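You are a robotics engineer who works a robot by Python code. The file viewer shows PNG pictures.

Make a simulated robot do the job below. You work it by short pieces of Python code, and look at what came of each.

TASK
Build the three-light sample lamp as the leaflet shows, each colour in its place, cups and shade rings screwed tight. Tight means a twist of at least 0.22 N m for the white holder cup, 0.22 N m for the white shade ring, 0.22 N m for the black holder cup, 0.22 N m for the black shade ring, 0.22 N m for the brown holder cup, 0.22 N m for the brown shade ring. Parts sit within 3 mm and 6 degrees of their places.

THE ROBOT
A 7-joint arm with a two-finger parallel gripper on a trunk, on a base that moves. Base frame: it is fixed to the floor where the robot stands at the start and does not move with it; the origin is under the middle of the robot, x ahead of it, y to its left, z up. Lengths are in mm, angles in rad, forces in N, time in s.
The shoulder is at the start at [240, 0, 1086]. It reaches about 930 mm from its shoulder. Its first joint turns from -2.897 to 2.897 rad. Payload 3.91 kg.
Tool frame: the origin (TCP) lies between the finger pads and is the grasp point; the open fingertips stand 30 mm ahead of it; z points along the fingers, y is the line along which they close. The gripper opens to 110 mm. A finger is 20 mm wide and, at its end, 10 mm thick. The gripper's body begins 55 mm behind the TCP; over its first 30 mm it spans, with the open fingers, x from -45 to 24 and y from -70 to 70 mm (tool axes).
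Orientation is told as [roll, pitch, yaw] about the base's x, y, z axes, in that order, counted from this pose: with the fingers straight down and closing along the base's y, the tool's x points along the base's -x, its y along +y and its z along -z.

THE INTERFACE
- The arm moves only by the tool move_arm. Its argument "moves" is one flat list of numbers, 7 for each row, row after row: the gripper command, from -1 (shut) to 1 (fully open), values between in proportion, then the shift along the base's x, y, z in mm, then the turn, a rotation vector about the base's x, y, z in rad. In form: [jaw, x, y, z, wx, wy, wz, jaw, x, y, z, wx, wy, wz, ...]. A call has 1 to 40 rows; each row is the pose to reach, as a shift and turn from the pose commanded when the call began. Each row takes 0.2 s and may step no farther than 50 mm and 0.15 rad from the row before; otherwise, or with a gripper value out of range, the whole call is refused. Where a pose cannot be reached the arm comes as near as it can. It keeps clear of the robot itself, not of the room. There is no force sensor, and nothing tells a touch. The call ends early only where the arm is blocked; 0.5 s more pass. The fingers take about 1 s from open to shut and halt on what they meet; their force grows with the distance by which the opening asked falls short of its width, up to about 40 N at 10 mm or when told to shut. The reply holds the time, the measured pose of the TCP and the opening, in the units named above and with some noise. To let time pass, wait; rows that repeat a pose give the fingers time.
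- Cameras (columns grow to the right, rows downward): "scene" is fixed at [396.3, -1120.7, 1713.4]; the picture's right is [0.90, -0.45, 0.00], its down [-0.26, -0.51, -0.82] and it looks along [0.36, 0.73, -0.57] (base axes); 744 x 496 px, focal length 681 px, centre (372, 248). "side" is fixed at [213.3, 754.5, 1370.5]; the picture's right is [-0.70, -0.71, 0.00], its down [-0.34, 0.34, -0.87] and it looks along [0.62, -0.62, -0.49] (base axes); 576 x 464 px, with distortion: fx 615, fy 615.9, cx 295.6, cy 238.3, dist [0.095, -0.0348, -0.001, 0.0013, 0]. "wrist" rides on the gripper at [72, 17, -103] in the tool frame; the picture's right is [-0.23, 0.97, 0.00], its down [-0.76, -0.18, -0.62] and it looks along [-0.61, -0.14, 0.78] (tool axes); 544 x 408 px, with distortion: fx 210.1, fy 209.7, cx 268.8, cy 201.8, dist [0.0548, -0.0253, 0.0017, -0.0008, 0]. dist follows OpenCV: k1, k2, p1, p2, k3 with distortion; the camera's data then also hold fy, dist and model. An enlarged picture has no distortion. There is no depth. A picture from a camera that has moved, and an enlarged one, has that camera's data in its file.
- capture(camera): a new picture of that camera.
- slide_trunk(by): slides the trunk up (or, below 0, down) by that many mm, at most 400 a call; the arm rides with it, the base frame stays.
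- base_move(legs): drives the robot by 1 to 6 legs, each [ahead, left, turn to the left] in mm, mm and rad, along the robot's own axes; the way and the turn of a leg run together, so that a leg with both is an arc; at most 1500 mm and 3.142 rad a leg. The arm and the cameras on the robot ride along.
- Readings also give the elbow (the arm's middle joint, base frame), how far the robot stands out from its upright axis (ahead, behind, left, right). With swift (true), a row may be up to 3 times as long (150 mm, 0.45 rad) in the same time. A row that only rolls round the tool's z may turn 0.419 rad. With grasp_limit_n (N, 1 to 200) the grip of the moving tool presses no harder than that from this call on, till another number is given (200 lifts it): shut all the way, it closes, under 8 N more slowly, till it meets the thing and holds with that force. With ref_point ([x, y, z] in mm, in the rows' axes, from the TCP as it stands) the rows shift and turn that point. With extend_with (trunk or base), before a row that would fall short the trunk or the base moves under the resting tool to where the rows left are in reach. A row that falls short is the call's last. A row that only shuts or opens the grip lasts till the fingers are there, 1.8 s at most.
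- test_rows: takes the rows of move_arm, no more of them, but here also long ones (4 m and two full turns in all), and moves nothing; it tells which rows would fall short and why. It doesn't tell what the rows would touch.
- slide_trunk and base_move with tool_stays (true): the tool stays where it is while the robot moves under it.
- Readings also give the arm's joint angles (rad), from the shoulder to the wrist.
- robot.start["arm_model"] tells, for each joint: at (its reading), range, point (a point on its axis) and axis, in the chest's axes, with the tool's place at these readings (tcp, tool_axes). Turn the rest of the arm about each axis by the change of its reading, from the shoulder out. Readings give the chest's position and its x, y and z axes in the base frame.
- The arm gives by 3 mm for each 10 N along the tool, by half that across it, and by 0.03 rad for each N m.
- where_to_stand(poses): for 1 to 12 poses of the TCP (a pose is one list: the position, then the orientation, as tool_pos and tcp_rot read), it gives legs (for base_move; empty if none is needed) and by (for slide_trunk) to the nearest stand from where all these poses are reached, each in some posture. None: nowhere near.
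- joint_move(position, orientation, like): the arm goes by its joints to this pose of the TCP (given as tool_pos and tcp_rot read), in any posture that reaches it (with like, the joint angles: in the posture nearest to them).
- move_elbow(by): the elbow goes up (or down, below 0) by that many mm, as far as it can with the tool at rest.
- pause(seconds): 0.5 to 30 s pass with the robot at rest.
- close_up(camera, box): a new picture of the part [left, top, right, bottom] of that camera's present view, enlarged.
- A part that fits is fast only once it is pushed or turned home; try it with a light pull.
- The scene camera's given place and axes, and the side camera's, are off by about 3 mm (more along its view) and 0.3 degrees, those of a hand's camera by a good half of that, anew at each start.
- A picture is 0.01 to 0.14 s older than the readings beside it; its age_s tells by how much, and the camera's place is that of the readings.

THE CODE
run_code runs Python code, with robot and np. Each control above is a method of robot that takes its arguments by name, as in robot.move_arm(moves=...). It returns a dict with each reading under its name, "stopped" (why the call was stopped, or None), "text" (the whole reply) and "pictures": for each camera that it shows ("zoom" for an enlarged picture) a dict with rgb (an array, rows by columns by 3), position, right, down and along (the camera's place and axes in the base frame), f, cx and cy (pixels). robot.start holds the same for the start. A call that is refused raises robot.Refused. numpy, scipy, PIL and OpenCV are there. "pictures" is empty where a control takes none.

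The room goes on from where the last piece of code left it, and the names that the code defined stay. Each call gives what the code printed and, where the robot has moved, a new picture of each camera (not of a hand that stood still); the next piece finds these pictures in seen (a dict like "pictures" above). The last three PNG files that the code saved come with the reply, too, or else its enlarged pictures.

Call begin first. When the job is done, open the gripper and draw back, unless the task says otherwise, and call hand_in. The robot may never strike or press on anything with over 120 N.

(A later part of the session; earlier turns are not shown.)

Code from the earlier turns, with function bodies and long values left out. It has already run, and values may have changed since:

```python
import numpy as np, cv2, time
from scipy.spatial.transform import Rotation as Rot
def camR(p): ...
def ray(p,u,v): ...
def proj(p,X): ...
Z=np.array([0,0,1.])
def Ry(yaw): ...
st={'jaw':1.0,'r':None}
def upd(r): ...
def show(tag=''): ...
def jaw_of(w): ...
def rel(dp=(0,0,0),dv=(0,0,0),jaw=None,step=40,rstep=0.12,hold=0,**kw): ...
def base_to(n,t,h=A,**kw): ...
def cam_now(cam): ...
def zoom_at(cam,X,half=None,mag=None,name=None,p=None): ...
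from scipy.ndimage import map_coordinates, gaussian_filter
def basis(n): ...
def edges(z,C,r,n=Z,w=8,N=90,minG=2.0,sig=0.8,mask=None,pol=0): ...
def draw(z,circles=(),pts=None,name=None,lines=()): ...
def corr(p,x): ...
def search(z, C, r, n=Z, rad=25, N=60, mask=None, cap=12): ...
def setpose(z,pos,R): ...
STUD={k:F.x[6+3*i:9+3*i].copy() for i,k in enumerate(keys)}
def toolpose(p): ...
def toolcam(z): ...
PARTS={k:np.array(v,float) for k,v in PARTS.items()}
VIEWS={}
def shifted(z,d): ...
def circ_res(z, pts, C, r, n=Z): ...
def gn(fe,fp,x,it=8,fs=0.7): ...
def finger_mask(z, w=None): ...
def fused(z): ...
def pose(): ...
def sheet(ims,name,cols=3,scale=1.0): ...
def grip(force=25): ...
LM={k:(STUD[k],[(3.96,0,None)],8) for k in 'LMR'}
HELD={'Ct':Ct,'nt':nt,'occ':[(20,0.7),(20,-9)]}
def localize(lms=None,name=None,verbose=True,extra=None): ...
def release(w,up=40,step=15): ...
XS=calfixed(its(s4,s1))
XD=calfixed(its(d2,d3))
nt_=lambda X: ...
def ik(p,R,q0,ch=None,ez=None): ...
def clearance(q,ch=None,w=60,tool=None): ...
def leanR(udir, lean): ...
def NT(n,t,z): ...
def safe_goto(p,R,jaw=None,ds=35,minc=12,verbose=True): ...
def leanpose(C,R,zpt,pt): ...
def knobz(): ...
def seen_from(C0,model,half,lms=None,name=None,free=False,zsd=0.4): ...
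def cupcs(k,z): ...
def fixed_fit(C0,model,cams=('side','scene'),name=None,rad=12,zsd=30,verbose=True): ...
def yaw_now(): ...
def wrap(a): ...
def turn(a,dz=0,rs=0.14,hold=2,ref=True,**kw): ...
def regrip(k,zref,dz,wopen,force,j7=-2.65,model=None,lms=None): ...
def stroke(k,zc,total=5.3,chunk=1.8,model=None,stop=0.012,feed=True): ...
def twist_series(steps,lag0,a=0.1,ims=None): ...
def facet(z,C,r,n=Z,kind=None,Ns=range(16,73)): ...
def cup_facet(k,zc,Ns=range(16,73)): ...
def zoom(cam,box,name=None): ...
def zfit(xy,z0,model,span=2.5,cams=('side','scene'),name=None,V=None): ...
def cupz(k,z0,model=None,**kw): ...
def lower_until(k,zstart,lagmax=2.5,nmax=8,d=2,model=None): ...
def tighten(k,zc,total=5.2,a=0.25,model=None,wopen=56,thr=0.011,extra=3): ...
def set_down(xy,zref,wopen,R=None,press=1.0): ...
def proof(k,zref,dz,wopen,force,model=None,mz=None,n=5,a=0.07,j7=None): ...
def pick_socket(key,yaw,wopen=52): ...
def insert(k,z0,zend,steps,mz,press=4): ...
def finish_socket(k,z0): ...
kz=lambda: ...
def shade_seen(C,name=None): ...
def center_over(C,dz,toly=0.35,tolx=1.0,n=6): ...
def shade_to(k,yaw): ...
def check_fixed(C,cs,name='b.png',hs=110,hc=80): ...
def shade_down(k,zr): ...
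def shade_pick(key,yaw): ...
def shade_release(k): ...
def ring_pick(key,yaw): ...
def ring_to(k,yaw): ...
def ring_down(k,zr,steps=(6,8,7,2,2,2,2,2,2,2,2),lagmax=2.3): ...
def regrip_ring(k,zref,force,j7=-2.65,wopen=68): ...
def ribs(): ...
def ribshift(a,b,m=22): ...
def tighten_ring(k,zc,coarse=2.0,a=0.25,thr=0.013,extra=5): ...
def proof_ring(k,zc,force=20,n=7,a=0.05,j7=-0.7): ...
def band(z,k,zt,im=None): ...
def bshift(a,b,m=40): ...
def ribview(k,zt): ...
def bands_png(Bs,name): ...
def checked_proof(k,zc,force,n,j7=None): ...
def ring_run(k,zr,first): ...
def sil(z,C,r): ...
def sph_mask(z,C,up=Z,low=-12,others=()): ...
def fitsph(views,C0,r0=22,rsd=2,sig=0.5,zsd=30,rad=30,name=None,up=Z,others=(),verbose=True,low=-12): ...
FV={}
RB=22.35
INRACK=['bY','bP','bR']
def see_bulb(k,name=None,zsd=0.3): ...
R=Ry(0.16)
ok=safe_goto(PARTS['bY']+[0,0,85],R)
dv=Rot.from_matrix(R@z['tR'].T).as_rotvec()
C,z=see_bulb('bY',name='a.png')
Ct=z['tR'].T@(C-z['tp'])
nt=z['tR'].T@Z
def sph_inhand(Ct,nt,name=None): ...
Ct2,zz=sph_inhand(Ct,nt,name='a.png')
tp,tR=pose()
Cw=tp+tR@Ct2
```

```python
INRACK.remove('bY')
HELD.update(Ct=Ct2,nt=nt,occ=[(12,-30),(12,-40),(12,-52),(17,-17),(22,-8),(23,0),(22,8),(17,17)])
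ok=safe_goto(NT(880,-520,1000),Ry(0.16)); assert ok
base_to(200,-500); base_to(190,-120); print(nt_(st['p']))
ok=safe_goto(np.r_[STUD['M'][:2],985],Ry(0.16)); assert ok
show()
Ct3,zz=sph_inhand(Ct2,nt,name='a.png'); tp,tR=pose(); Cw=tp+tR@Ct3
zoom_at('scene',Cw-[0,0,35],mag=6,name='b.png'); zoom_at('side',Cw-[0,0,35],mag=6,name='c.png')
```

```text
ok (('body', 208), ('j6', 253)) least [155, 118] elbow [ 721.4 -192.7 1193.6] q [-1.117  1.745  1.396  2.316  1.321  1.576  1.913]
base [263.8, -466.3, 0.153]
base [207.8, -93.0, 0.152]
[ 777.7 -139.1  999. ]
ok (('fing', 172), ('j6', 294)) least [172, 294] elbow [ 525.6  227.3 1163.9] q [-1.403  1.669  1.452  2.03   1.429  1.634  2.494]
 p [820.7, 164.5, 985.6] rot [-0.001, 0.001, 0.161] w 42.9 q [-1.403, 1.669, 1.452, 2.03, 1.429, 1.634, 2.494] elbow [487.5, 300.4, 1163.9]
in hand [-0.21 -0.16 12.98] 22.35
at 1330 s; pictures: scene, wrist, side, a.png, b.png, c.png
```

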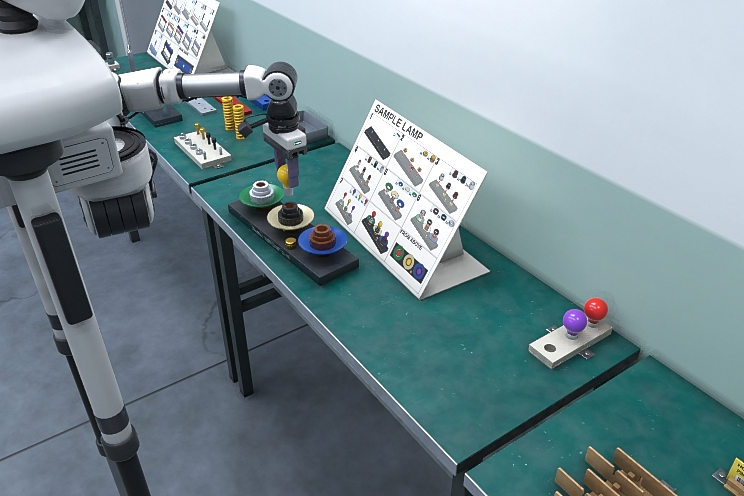

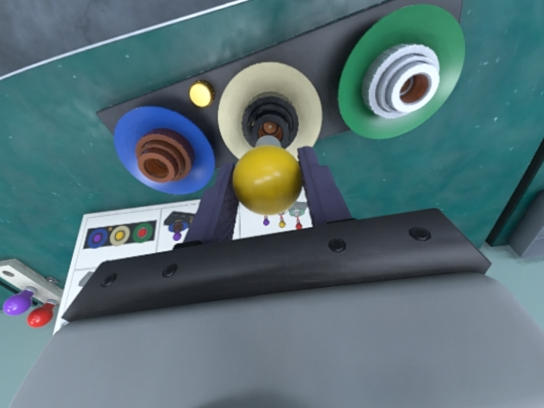

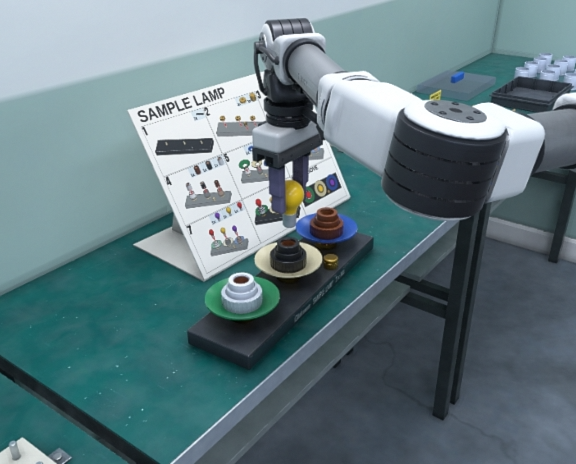

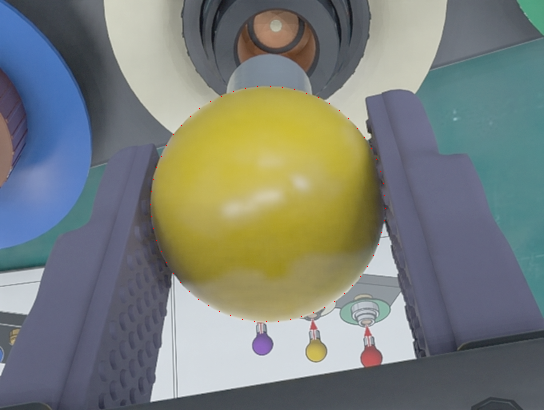

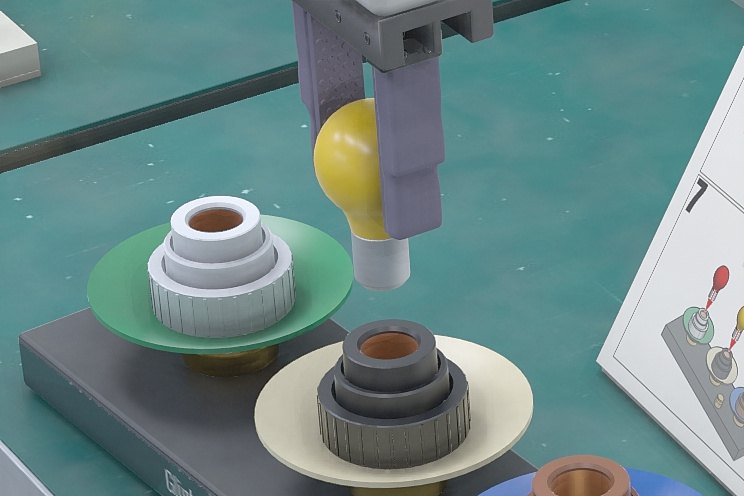

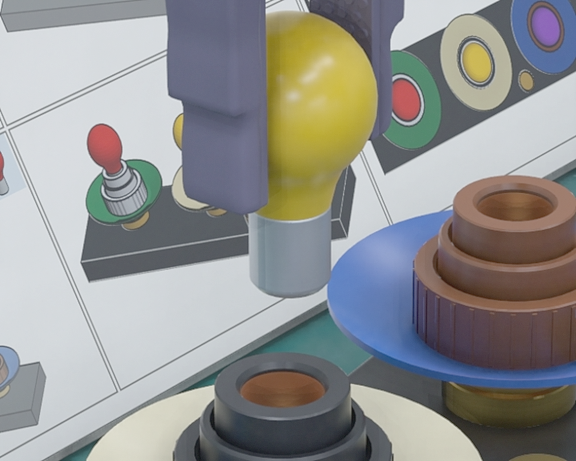

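```python
BM=dict(rc=10.7,top=-30.0,bot=-49.5)
def bulb_curves(z,C,n,m,ref):
    # contour points of a bulb as this camera sees it: list of (points, closed-ness ignored, tag)
    o=z['position']; out=[]
    c,rr,nn=sil(z,C,RB); a=np.cross(nn,ref); a/=np.linalg.norm(a); b=np.cross(a,nn)
    th=np.linspace(-0.5,np.pi+0.5,44) if (z['position']-C)@n/np.linalg.norm(o-C)<0.7 else np.linspace(0,2*np.pi,56,endpoint=False)
    out.append((c+rr*(np.outer(np.cos(th),a)+np.outer(np.sin(th),b)),'g'))
    d=o-C; d=d-n*(d@n); L=np.linalg.norm(d); d/=L; s=np.cross(n,d); ph=np.arccos(m['rc']/L)
    hs=np.linspace(m['top']-1.5,m['bot']+1.5,12)
    for sg in (1,-1): out.append((C+np.outer(hs,n)+m['rc']*(np.cos(ph)*d+sg*np.sin(ph)*s),'s'))
    th=np.linspace(-1.15,1.15,16); arc=np.outer(np.cos(th),d)+np.outer(np.sin(th),s)
    out.append((C+n*m['top']+m['rc']*arc,'t')); out.append((C+n*m['bot']+m['rc']*arc,'b'))
    return out
def edge_at(g,P,Nr,w,minG=1.5):
    s=np.arange(-w-1,w+1.01,0.25); q=P+np.outer(s,Nr)
    if q.min()<1 or q[:,0].max()>g.shape[1]-2 or q[:,1].max()>g.shape[0]-4: return None
    v=np.stack([map_coordinates(g[...,c],[q[:,1],q[:,0]],order=1) for c in range(3)],1)
    G=np.linalg.norm(v[8:]-v[:-8],axis=1)/2; j=G.argmax()
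    if G[j]<minG or j==0 or j==len(G)-1: return None
    lo,hi=max(0,j-4),min(len(G),j+5); ww=np.maximum(G[lo:hi]-0.6*G[j],0); jj=(ww*np.arange(lo,hi)).sum()/ww.sum()
    return P+(s[4]+0.25*jj)*Nr
def bulb_views(C,wrist=True,verbose=False):
    tp,tR=localize(verbose=verbose) if wrist else pose(); V=[]
    for c in ('side','scene'):
        z=corr(zoom_at(c,C-[0,0,20],mag=6),XD if c=='side' else XS); z['tp']=tp; z['tR']=tR; z['w']=st['w']; V.append(z)
    if wrist:
        p=cam_now('wrist'); z=toolcam(zoom_at('wrist',C,half=42,p=p)); z=setpose(z,tp+tR@z['position'],tR@camR(z).T); z['tp']=tp; z['tR']=tR; z['w']=st['w']; V.append(z)
    return V,tp,tR
def fit_bulb(V,C0,n0,free=False,name=None,ws=(7,4,2.5,2),zmin=891.5,sig=0.25,tsd=0.05,verbose=True):
    C0=np.array(C0,float); n0=np.array(n0,float); a,b=basis(n0); nv=len(V)
    def un(x):
        n=n0+x[3]*a+x[4]*b; return x[:3],n/np.linalg.norm(n),dict(rc=BM['rc']+x[5],top=BM['top']+x[6],bot=BM['bot']+x[7]),x[8:].reshape(nv,3)
    G=[gaussian_filter(z['rgb'].astype(np.float32),(0.8,0.8,0)) for z in V]; x=np.r_[C0,np.zeros(5+3*nv)]
    for w in ws:
        C,n,m,o=un(x); E=[]
        for i,z in enumerate(V):
            zz=shifted(z,o[i]); fm=finger_mask(z); oc=zz['position']; Ei=[]
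            for j,(P3,tag) in enumerate(bulb_curves(zz,C,n,m,n0)):
                P=proj(zz,P3); T=np.gradient(P,axis=0); Nr=np.stack([T[:,1],-T[:,0]],1); Nr/=np.linalg.norm(Nr,axis=1)[:,None]
                for k,X in enumerate(P3):
                    if not fm(X) or X[2]<zmin: continue
                    if tag!='g':
                        d=(X-oc)/np.linalg.norm(X-oc)
                        if np.linalg.norm(np.cross(C-oc,d))<RB+0.7: continue
                    elif (X-C)@n<-13: continue
                    e=edge_at(G[i],P[k],Nr[k],w)
                    if e is not None: Ei.append((j,k,*e,*Nr[k]))
            E.append(np.array(Ei).reshape(-1,6))
        def fe(x):
            C,n,m,o=un(x); out=[]
            for i,z in enumerate(V):
                if not len(E[i]): continue
                zz=shifted(z,o[i]); cs=bulb_curves(zz,C,n,m,n0); X=np.array([cs[int(j)][0][int(k)] for j,k in E[i][:,:2]])
                out.append(((proj(zz,X)-E[i][:,2:4])*E[i][:,4:]).sum(1))
            return np.concatenate(out)/1.5
        x,r_,sd=gn(fe,lambda x:np.r_[(x[:3]-C0)/10,x[3:5]/tsd,x[5:8]/(3 if free else 0.02),x[8:]/sig],x,it=5,fs=0.5)
    C,n,m,o=un(x)
    if verbose: print('bulb',np.round(C,2),'axis',np.round(n[:2],4),'sd',np.round(sd[:5],3),({k:round(v,2) for k,v in m.items()} if free else ''),'offs',np.round(np.linalg.norm(o,axis=1),2),'med',round(1.5*float(np.median(abs(r_))),2),[len(e) for e in E])
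    if name: sheet([draw(z,pts=np.vstack([proj(shifted(z,o[i]),P3) for P3,t in bulb_curves(shifted(z,o[i]),C,n,m,n0)])) for i,z in enumerate(V)],name,cols=2,scale=1)
    return C.copy(),n,m
V,tp,tR=bulb_views(Cw,verbose=True); print(tp+tR@Ct3)
Cb,nb,m=fit_bulb(V,tp+tR@Ct3,Z,free=True,name='a.png',ws=(10,7,4,2.5,2))
```

```text
loc ['sL', 'sM', 'sR'] corr [ 0.25 -0.2   0.59] sd [0.09 0.1  0.06] med px 0.14 | [821.1328 164.3522 973.0938]
bulb [820.97 164.32 973.14] axis [ 0.0011 -0.0033] sd [0.186 0.196 0.197 0.003 0.003] {'rc': np.float64(10.59), 'top': np.float64(-28.73), 'bot': np.float64(-50.89)} offs [0.08 0.13 0.16] med 0.25 [71, 68, 59]
at 1330 s; pictures: a.png
```

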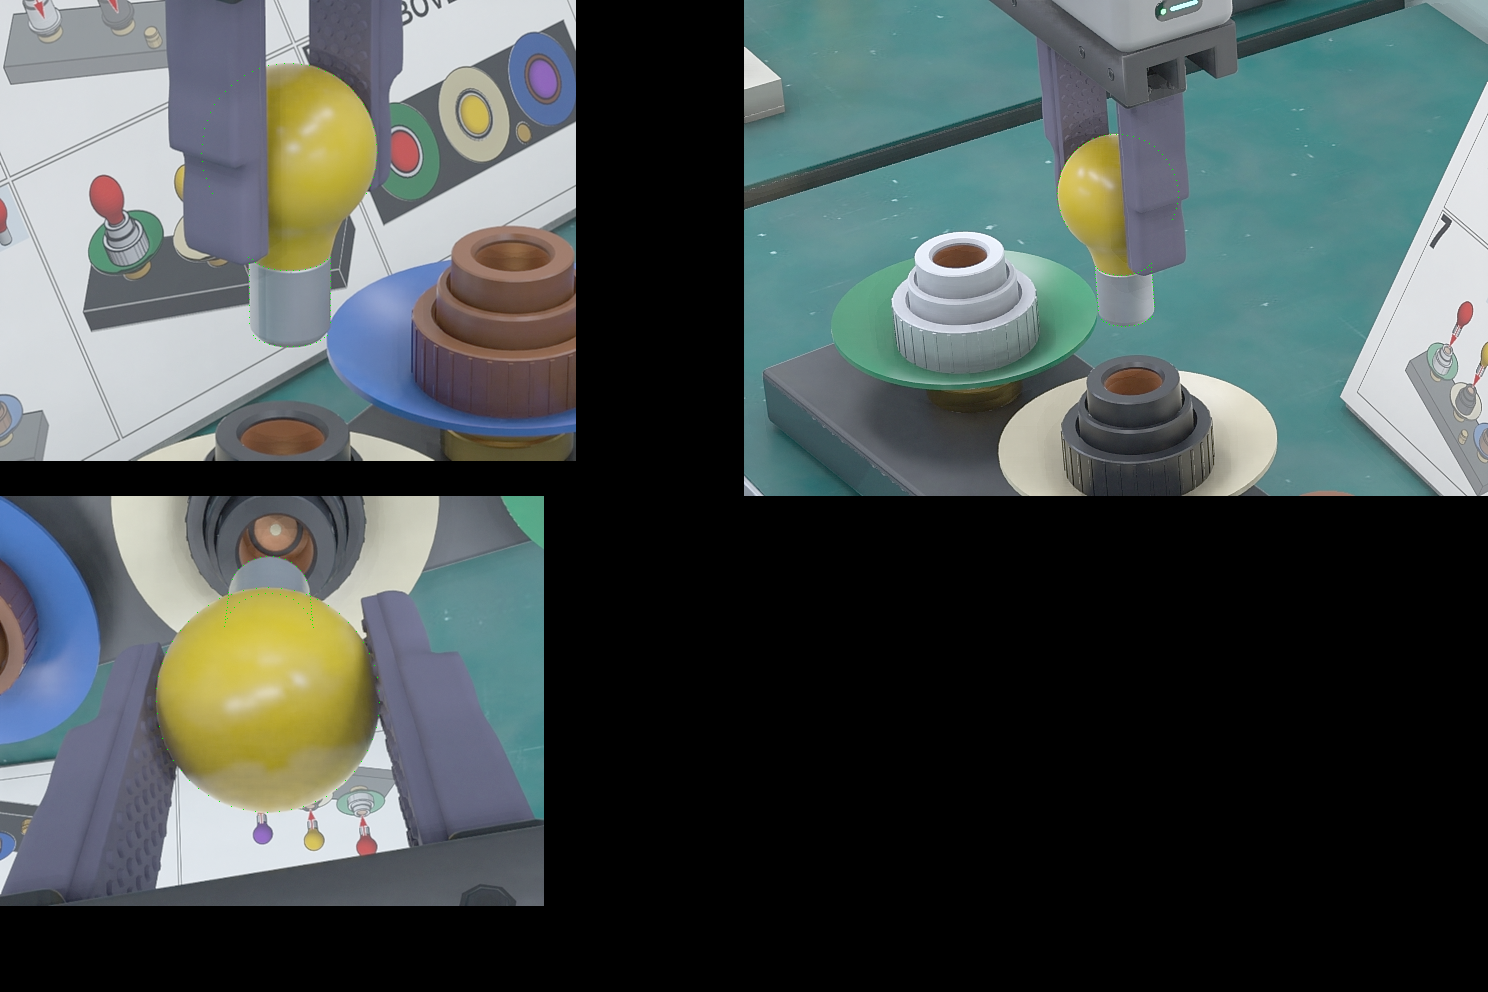

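```python
BM.update(rc=10.6,top=-28.7,bot=-50.9)
HELD.update(Ct=tR.T@(Cb-tp),nt=tR.T@nb)
def bulb_now(name=None,verbose=False,ws=(6,4,2.5,2),tsd=0.05):
    tp,tR=pose(); V,tp,tR=bulb_views(tp+tR@HELD['Ct'])
    C,n,m=fit_bulb(V,tp+tR@HELD['Ct'],tR@HELD['nt'],name=name,verbose=verbose,ws=ws,tsd=tsd)
    HELD.update(Ct=tR.T@(C-tp),nt=tR.T@n); return C,n,tp,tR
def bulb_centre(k,zbot=894,tol=0.45,n_=4,name='a.png'):
    for i in range(n_):
        C,n,tp,tR=bulb_now(name=name); B=C-51.5*n; e=np.r_[STUD[k][:2],zbot]-B; dv=np.cross(n,Z)
        print('cap end off by',np.round(e,2),'tilt',np.round(dv[:2],4),'in hand',np.round(HELD['Ct'],2))
        assert np.linalg.norm(e[:2])<12 and abs(e[2])<90
        if (np.linalg.norm(e[:2])<tol and abs(e[2])<1.3 and np.linalg.norm(dv)<0.012) or i==n_-1: break
        big=np.linalg.norm(e)>4
        rel(e*(1 if big else 0.7),dv*(0.8 if np.linalg.norm(dv)>0.01 else 0),hold=1,ref_point=[float(v) for v in B-tp],step=8)
    return C,n
C,n=bulb_centre('M'); show()
```

```text
cap end off by [  1.12   1.99 -27.62] tilt [-0.0033 -0.001 ] in hand [-0.05 -0.17 12.94]
cap end off by [-0.03  0.16 -0.1 ] tilt [-0.0043  0.0001] in hand [-0.   -0.13 12.76]
 p [822.3, 166.5, 958.6] rot [0.002, 0.001, 0.161] w 42.9 q [-1.405, 1.637, 1.506, 2.035, 1.484, 1.599, 2.496] elbow [490.6, 301.2, 1150.8]
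at 1331 s; pictures: scene, wrist, side, a.png
```

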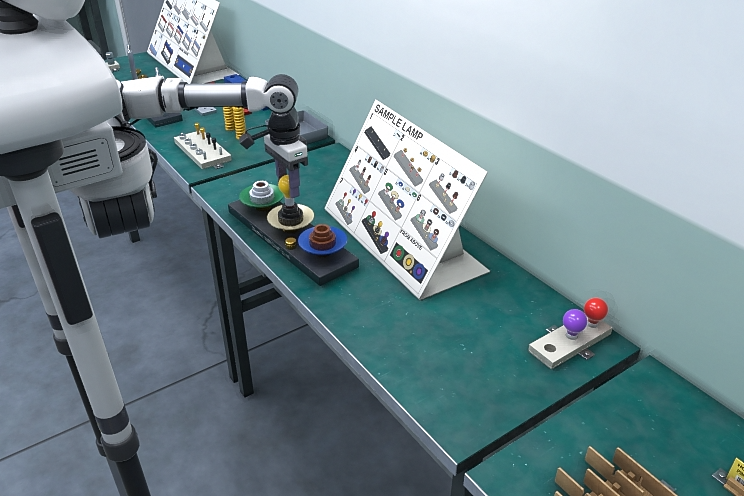

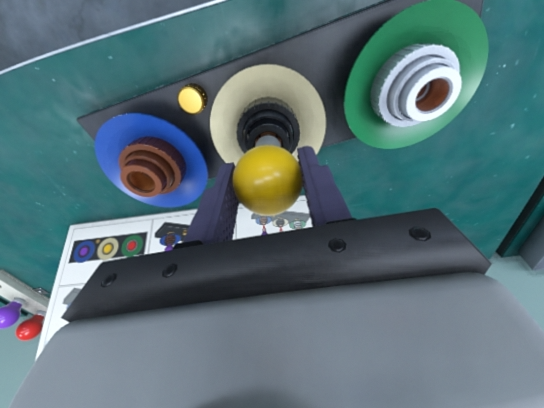

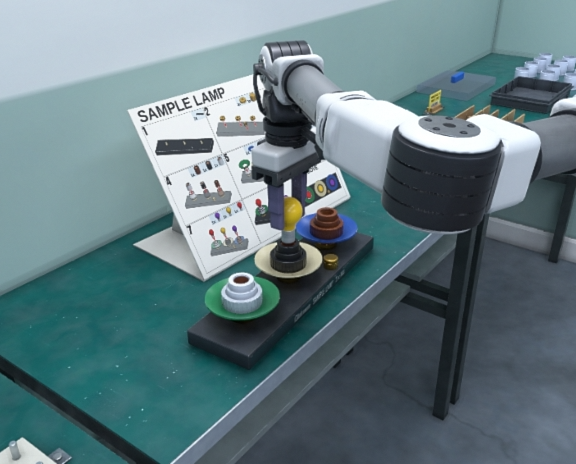

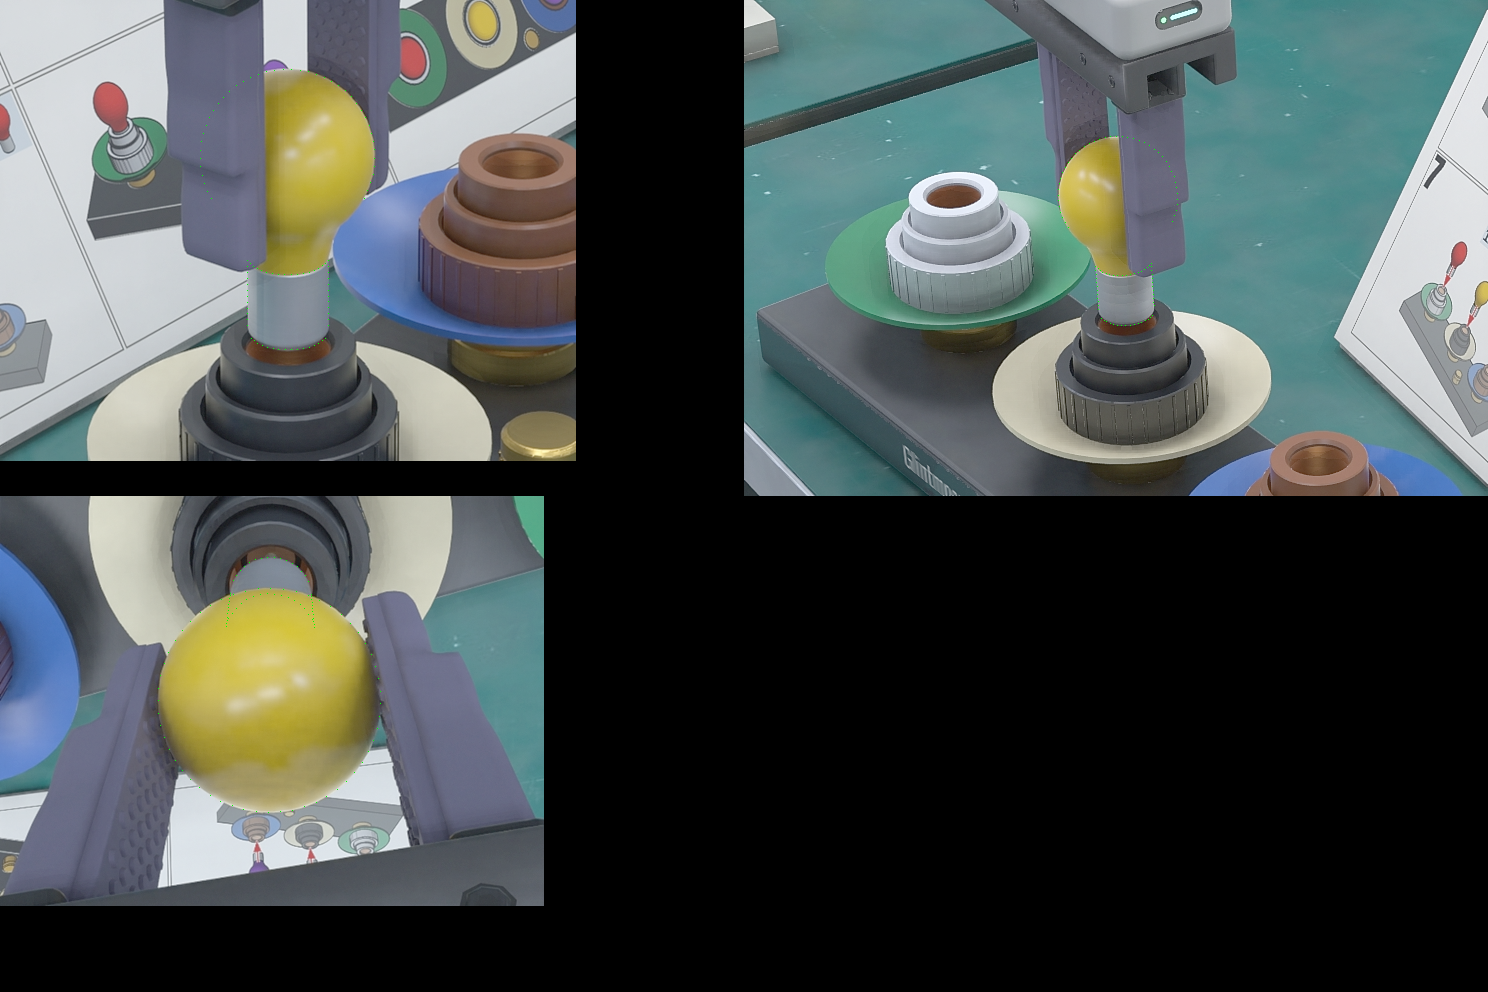

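```python
BS={}
def bulb_down(k,steps,lagmax=2.2,start=None):
    if start is not None: BS.update(cmd=start)
    for d in steps:
        rel([0,0,-d],step=1.5,hold=2); BS['cmd']-=d; C,n,tp,tR=bulb_now(name='a.png',ws=(5,3,2),tsd=0.01)
        lag=C[2]-BS['cmd']
        print('  cmd',round(BS['cmd'],1),'globe',np.round(C-np.r_[STUD[k][:2],0],2),'tilt',np.round(n[:2],3),'lag',round(lag,1),'in hand',np.round(HELD['Ct'],1),'w',st['w'])
        if lag>lagmax: break
    return C
C=bulb_down('M',(4,3,4,4,3,2,2,2,1.5,1.5,1.5),start=C[2]); show()
```

```text
cmd 941.6 globe [  0.31  -0.36 941.77] tilt [ 0.004 -0.005] lag 0.2 in hand [-0.  -0.1 12.8] w 42.9
  cmd 938.6 globe [  0.08  -0.26 938.11] tilt [ 0.003 -0.005] lag -0.5 in hand [-0.3 -0.2 12.6] w 42.9
  cmd 934.6 globe [  0.04  -0.25 934.47] tilt [ 0.003 -0.005] lag -0.1 in hand [-0.2 -0.2 12.7] w 42.9
  cmd 930.6 globe [  0.08  -0.4  930.78] tilt [ 0.004 -0.007] lag 0.2 in hand [-0.2 -0.1 12.8] w 42.9
  cmd 927.6 globe [  0.56  -0.34 927.13] tilt [ 0.007 -0.007] lag -0.5 in hand [-0.2 -0.2 12.7] w 42.9
  cmd 925.6 globe [  0.71  -0.33 925.69] tilt [ 0.008 -0.006] lag 0.1 in hand [ 0.  -0.2 12.9] w 42.9
  cmd 923.6 globe [  0.59  -0.37 923.4 ] tilt [ 0.007 -0.008] lag -0.2 in hand [-0.1 -0.1 12.7] w 42.9
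  cmd 921.6 globe [  0.35  -0.25 921.84] tilt [ 0.008 -0.007] lag 0.2 in hand [ 0.3 -0.1 12.9] w 42.9
  cmd 920.1 globe [ -0.01  -0.13 921.82] tilt [ 0.006 -0.006] lag 1.7 in hand [ 0.  -0.2 12.8] w 42.9
  cmd 918.6 globe [ -0.08  -0.11 921.82] tilt [ 0.005 -0.007] lag 3.2 in hand [ 0.  -0.2 12.8] w 42.9
 p [821.4, 166.6, 934.7] rot [-0.003, -0.002, 0.163] w 42.9 q [-1.405, 1.609, 1.553, 2.039, 1.531, 1.567, 2.496] elbow [489.0, 302.2, 1136.7]
at 1341 s; pictures: scene, wrist, side, a.png
```

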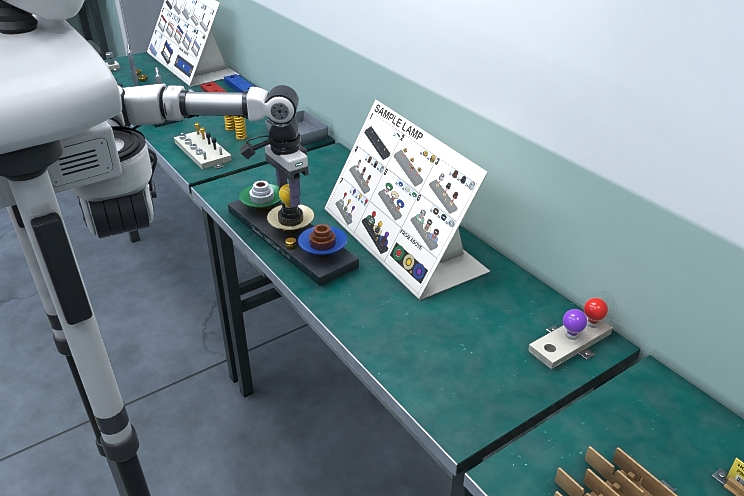

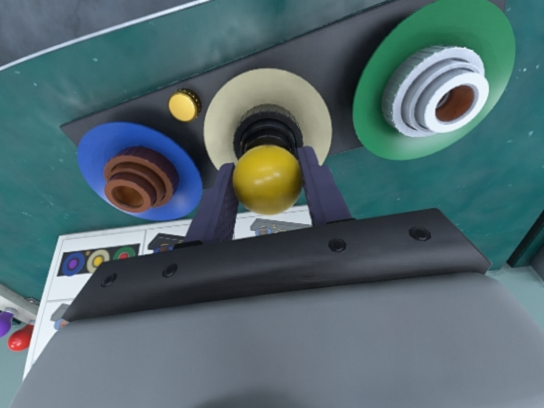

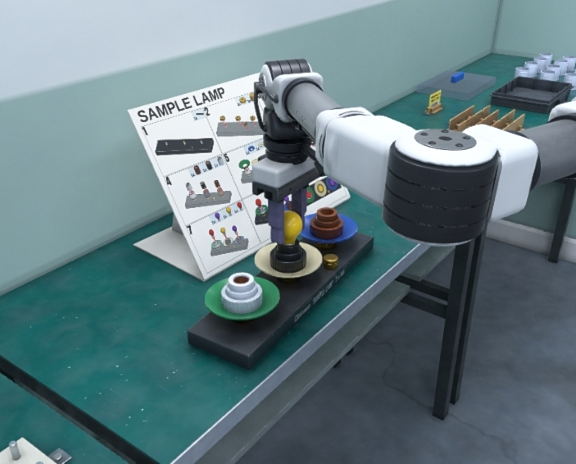

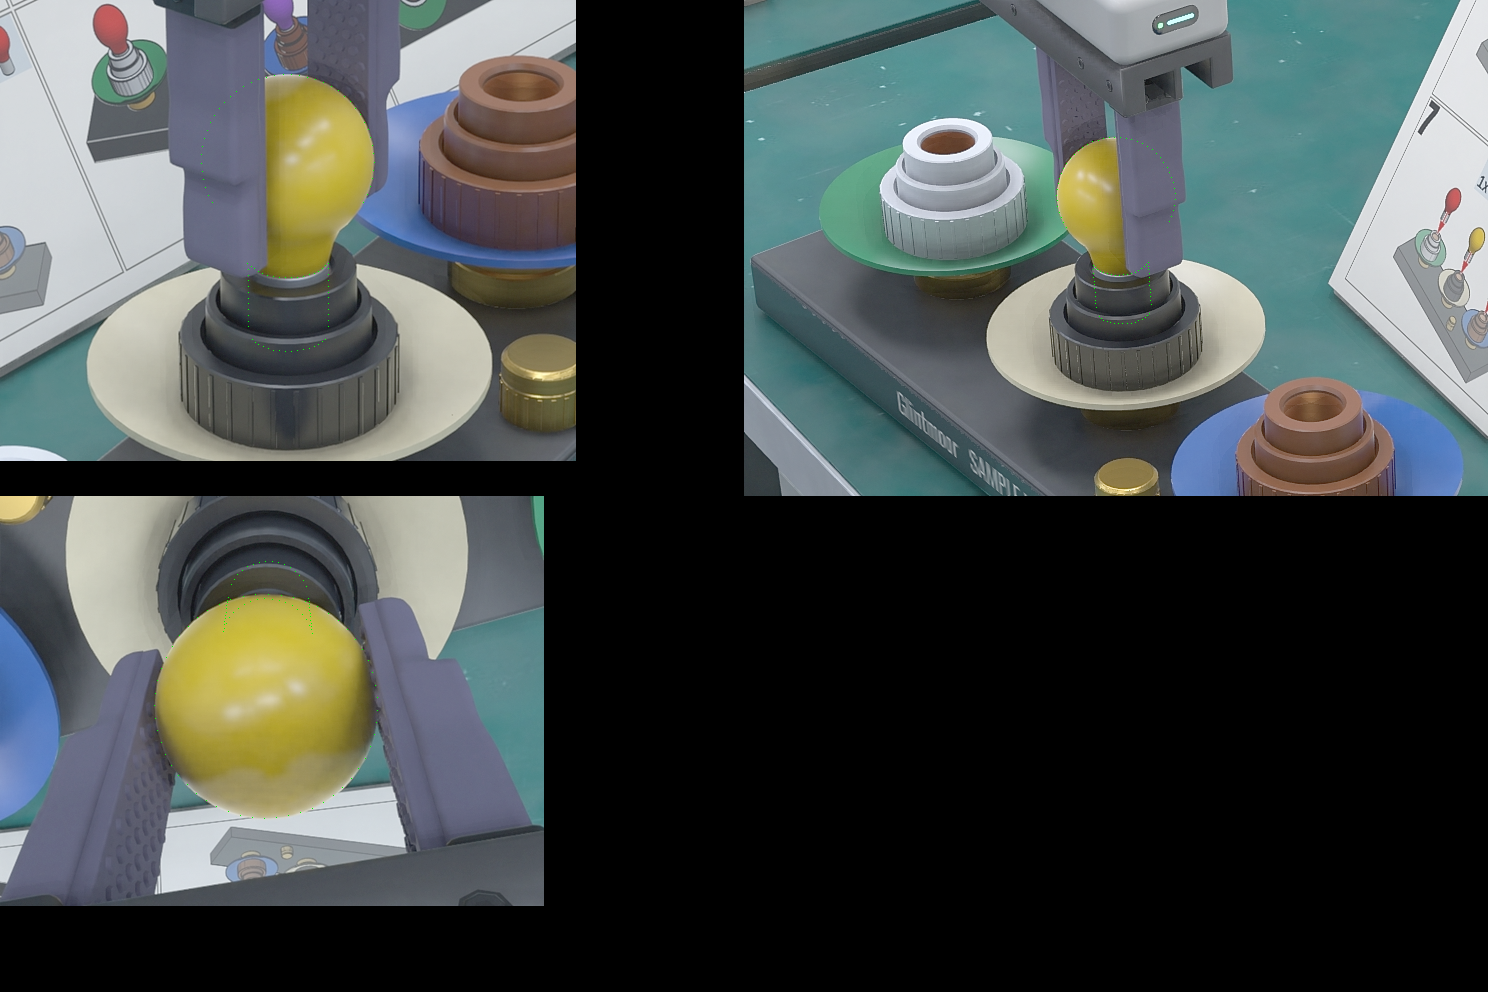

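```python
C=bulb_down('M',(-3.2,-1.5,-1.2),lagmax=9); show()
```

```text
cmd 921.8 globe [ -0.13  -0.1  921.84] tilt [ 0.006 -0.007] lag 0.0 in hand [-0.  -0.2 12.8] w 42.9
  cmd 923.3 globe [ -0.16  -0.09 921.83] tilt [ 0.005 -0.008] lag -1.5 in hand [-0.  -0.2 12.8] w 42.9
  cmd 924.5 globe [ -0.14  -0.08 921.85] tilt [ 0.004 -0.008] lag -2.6 in hand [-0.  -0.2 12.8] w 42.9
 p [821.4, 166.7, 934.7] rot [-0.003, 0.0, 0.163] w 42.9 q [-1.407, 1.609, 1.553, 2.04, 1.527, 1.569, 2.496] elbow [486.7, 302.8, 1137.0]
at 1343 s; pictures: scene, wrist, side, a.png
```

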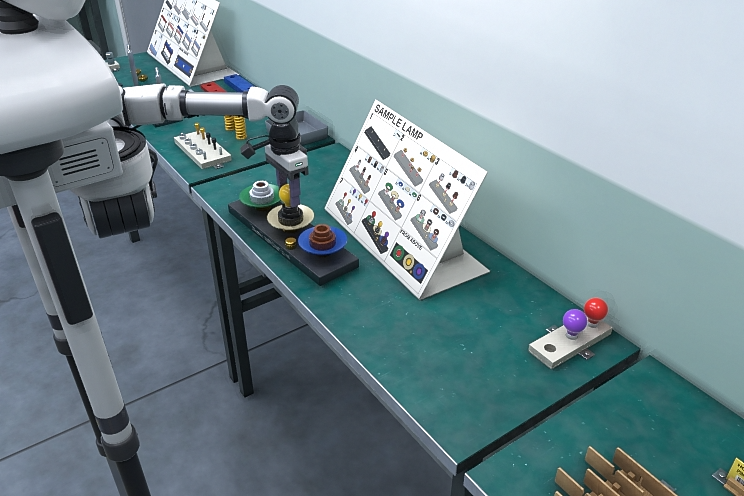

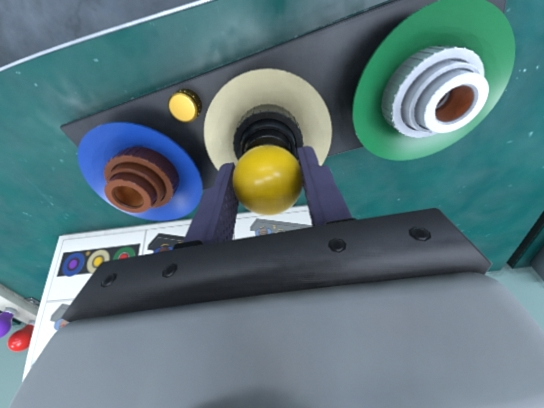

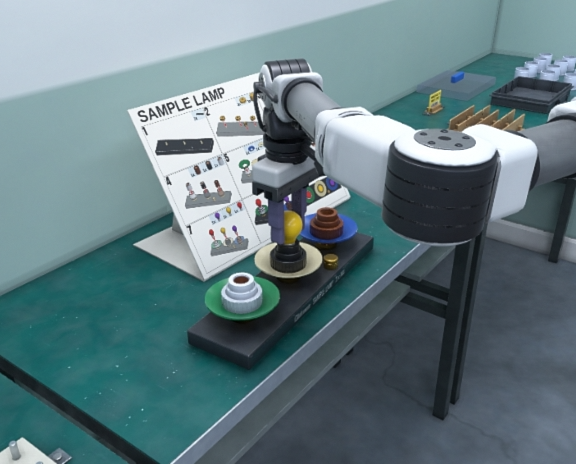

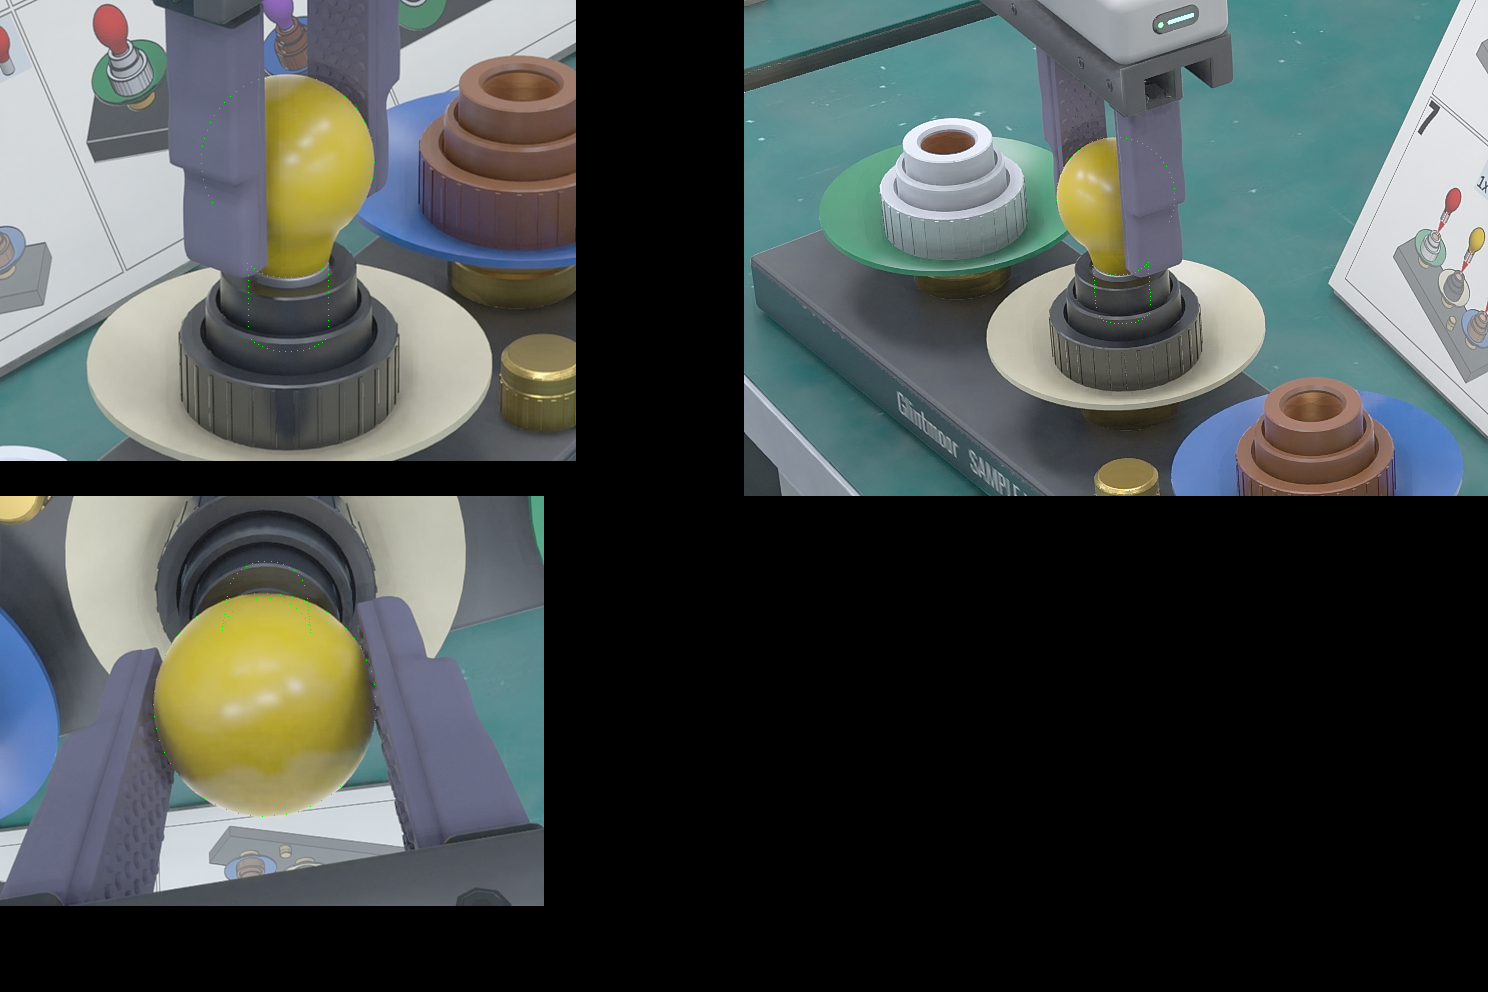

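```python
rel([0,0,-2.7],step=1.5,hold=2)
release(66,up=95); show()
def bulb_check(k,name=None,z0=921.8):
    tp,tR=pose(); V=[]; C=np.r_[STUD[k][:2],z0]
    for c in ('side','scene'):
        z=corr(zoom_at(c,C-[0,0,20],mag=6),XD if c=='side' else XS); z['tp']=tp; z['tR']=tR; z['w']=st['w']; V.append(z)
    C,n,m=fit_bulb(V,C,Z,name=name,ws=(4,3,2),tsd=0.02,verbose=False); print(k,'globe',np.round(C-np.r_[STUD[k][:2],0],2),'tilt',np.round(n[:2],3)); return C
bulb_check('M','a.png')
LM.pop('sM')
ok=safe_goto(NT(790,-130,1030),Ry(0.16)); assert ok
base_to(200,-500); base_to(320,-500); print(nt_(st['p']),st['r']['elbow'])
upd(robot.move_elbow(by=40)); print(st['r']['elbow'],st['q'])
```

```text
p [822.7, 167.6, 1029.9] rot [-0.001, 0.001, 0.162] w 66.0 q [-1.398, 1.726, 1.375, 1.99, 1.346, 1.682, 2.51] elbow [492.1, 298.0, 1188.9]
M globe [ -0.15  -0.01 921.9 ] tilt [ 0.004 -0.003]
ok (('fing', 225), ('j6', 337)) least [196, 299] elbow [ 607.9  184.4 1214.6] q [-1.133  1.799  1.344  2.253  1.251  1.597  1.977]
base [267.8, -463.2, 0.15]
base [392.2, -454.2, 0.153]
[ 918.  -512.3 1028.6] [761.9, -90.9, 1215.9]
[750.9, -96.5, 1252.4] [-1.155  1.911  1.388  2.251  1.192  1.494  2.018]
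at 1359 s; pictures: scene, wrist, side, a.png
```

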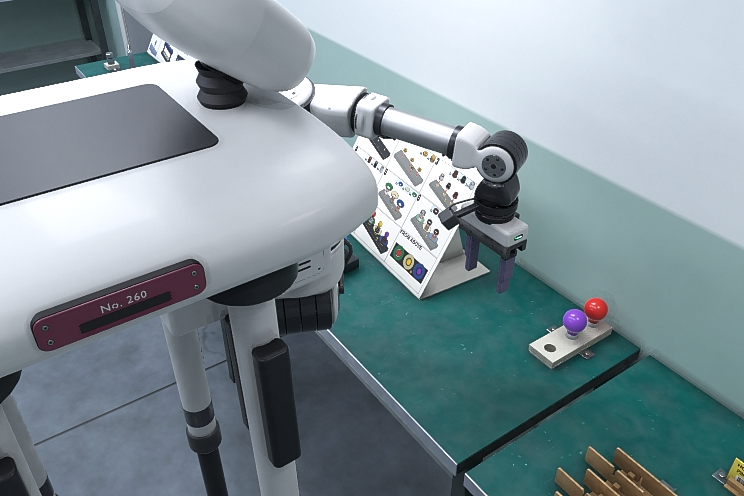

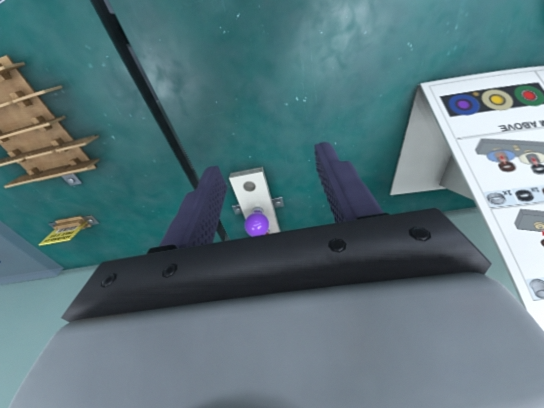

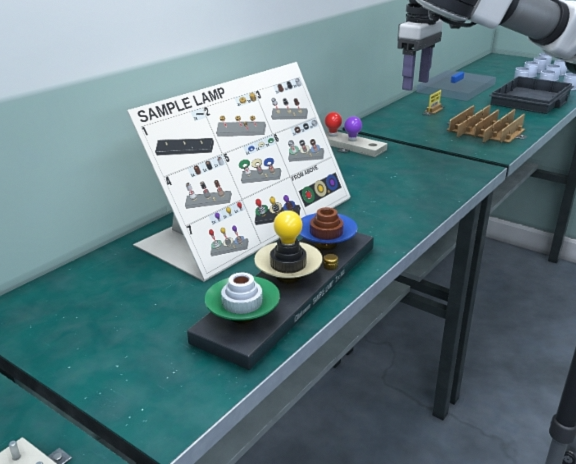

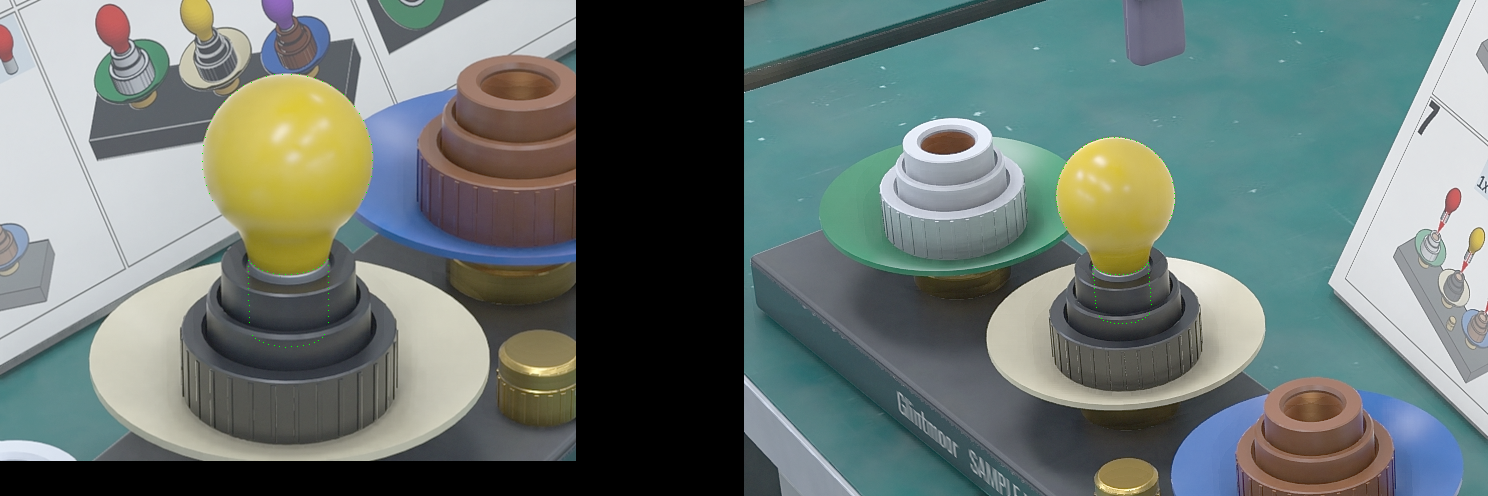

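```python
def bulb_reach(k,R,zt=13):
    u=-R[:,2]
    ok=safe_goto(PARTS[k]+u*85,R,jaw=jaw_of(66)); assert ok
    C,z=see_bulb(k); dv=Rot.from_matrix(R@z['tR'].T).as_rotvec(); assert np.linalg.norm(C-PARTS[k])<5
    rel(C+u*45-z['tp'],dv*0.6,step=12,hold=1); print(clearance(st['q'],w=st['w']))
    C,z=see_bulb(k); q,e=ik(C+u*zt,R,st['q']); c=clearance(q,w=st['w']); print('at the grasp',c); assert min(c[0][1],c[1][1])>6
    rel(C+u*zt-z['tp'],step=8,hold=1)
    C,z=see_bulb(k,name='a.png'); e=C+u*zt-z['tp']
    if abs((z['tR'].T@e)[1])>0.7 or np.linalg.norm(e)>2:
        rel(e*0.7,hold=1); C,z=see_bulb(k,name='a.png')
    show(); print(clearance(st['q'],w=st['w'])); return C,z
RP=leanR(0.16+np.pi,0.12)
C,z=bulb_reach('bP',RP)
```

```text
ok (('elbow', 128), ('j6', 62)) least [128, 62] elbow [ 853.2 -297.9 1191.4] q [-0.709  1.772  1.689  1.738  1.492  1.361  2.108]
seen [1179.7  -410.72  855.44] r 22.34 in tool [ 0.03  0.57 85.28]
(('elbow', 110), ('j6', 59))
seen [1179.54 -411.24  855.4 ] r 22.33 in tool [-0.14 -0.17 46.11]
at the grasp (('elbow', 96), ('j6', 54))
seen [1179.15 -410.89  855.26] r 22.32 in tool [ 0.36  0.45 12.99]
 p [1177.8, -411.2, 868.6] rot [-0.002, -0.124, 0.163] w 66.0 q [-0.681, 1.677, 1.796, 1.703, 1.602, 1.267, 2.1] elbow [897.2, -173.3, 1152.2]
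(('elbow', 96), ('j6', 54))
at 1368 s; pictures: scene, wrist, side, a.png
```

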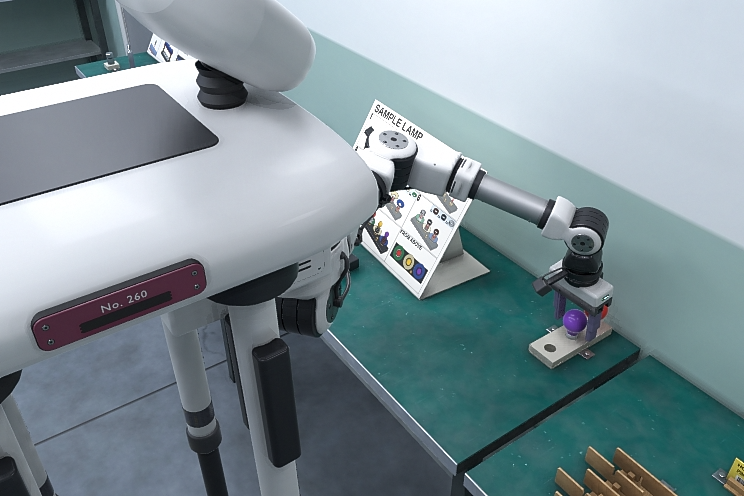

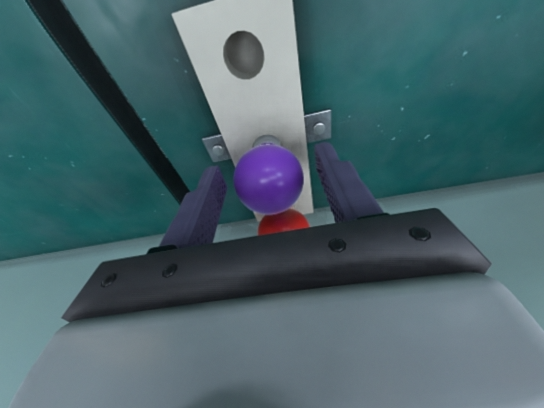

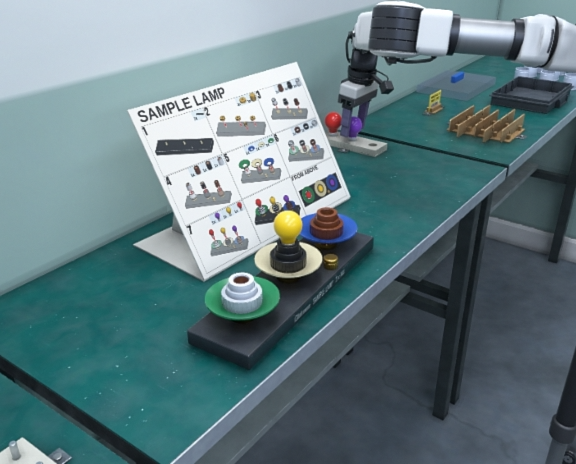

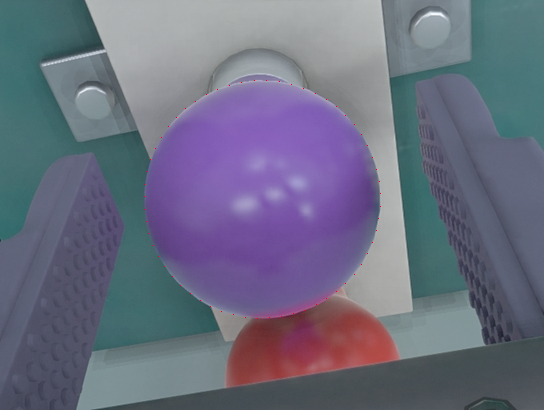

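```python
OCC_B=[(12,-30),(12,-40),(12,-52),(17,-17),(22,-8),(23,0),(22,8),(17,17)]
def bulb_take(k,C,z):
    Ct=z['tR'].T@(C-z['tp']); nt=z['tR'].T@Z
    grip(12); assert 40<st['w']<46; Ct,_=sph_inhand(Ct,nt)
    rel([0,0,6],step=2,hold=1); sph_inhand(Ct,nt)
    rel([0,0,20],step=4,hold=1); Ct2,_=sph_inhand(Ct,nt); assert np.linalg.norm(Ct2-Ct)<2
    rel([0,0,60],step=12,hold=1); Ct2,zz=sph_inhand(Ct,nt,name='a.png'); show()
    INRACK.remove(k); HELD.update(Ct=Ct2,nt=nt,occ=OCC_B)
    tp,tR=pose(); Cw=tp+tR@Ct2; zoom_at('scene',Cw-[0,0,30],mag=6,name='b.png')
bulb_take('bP',C,z)
```

```text
grip width 43.2
in hand [ 0.04 -0.14 13.33] 22.35
in hand [ 0.01 -0.15 13.28] 22.35
in hand [-0.1  -0.16 13.35] 22.35
in hand [-0.19 -0.23 14.05] 22.35
 p [1178.4, -411.2, 955.1] rot [-0.005, -0.125, 0.163] w 43.2 q [-0.703, 1.787, 1.672, 1.71, 1.473, 1.372, 2.131] elbow [882.1, -174.5, 1194.6]
at 1375 s; pictures: scene, wrist, side, a.png, b.png
```

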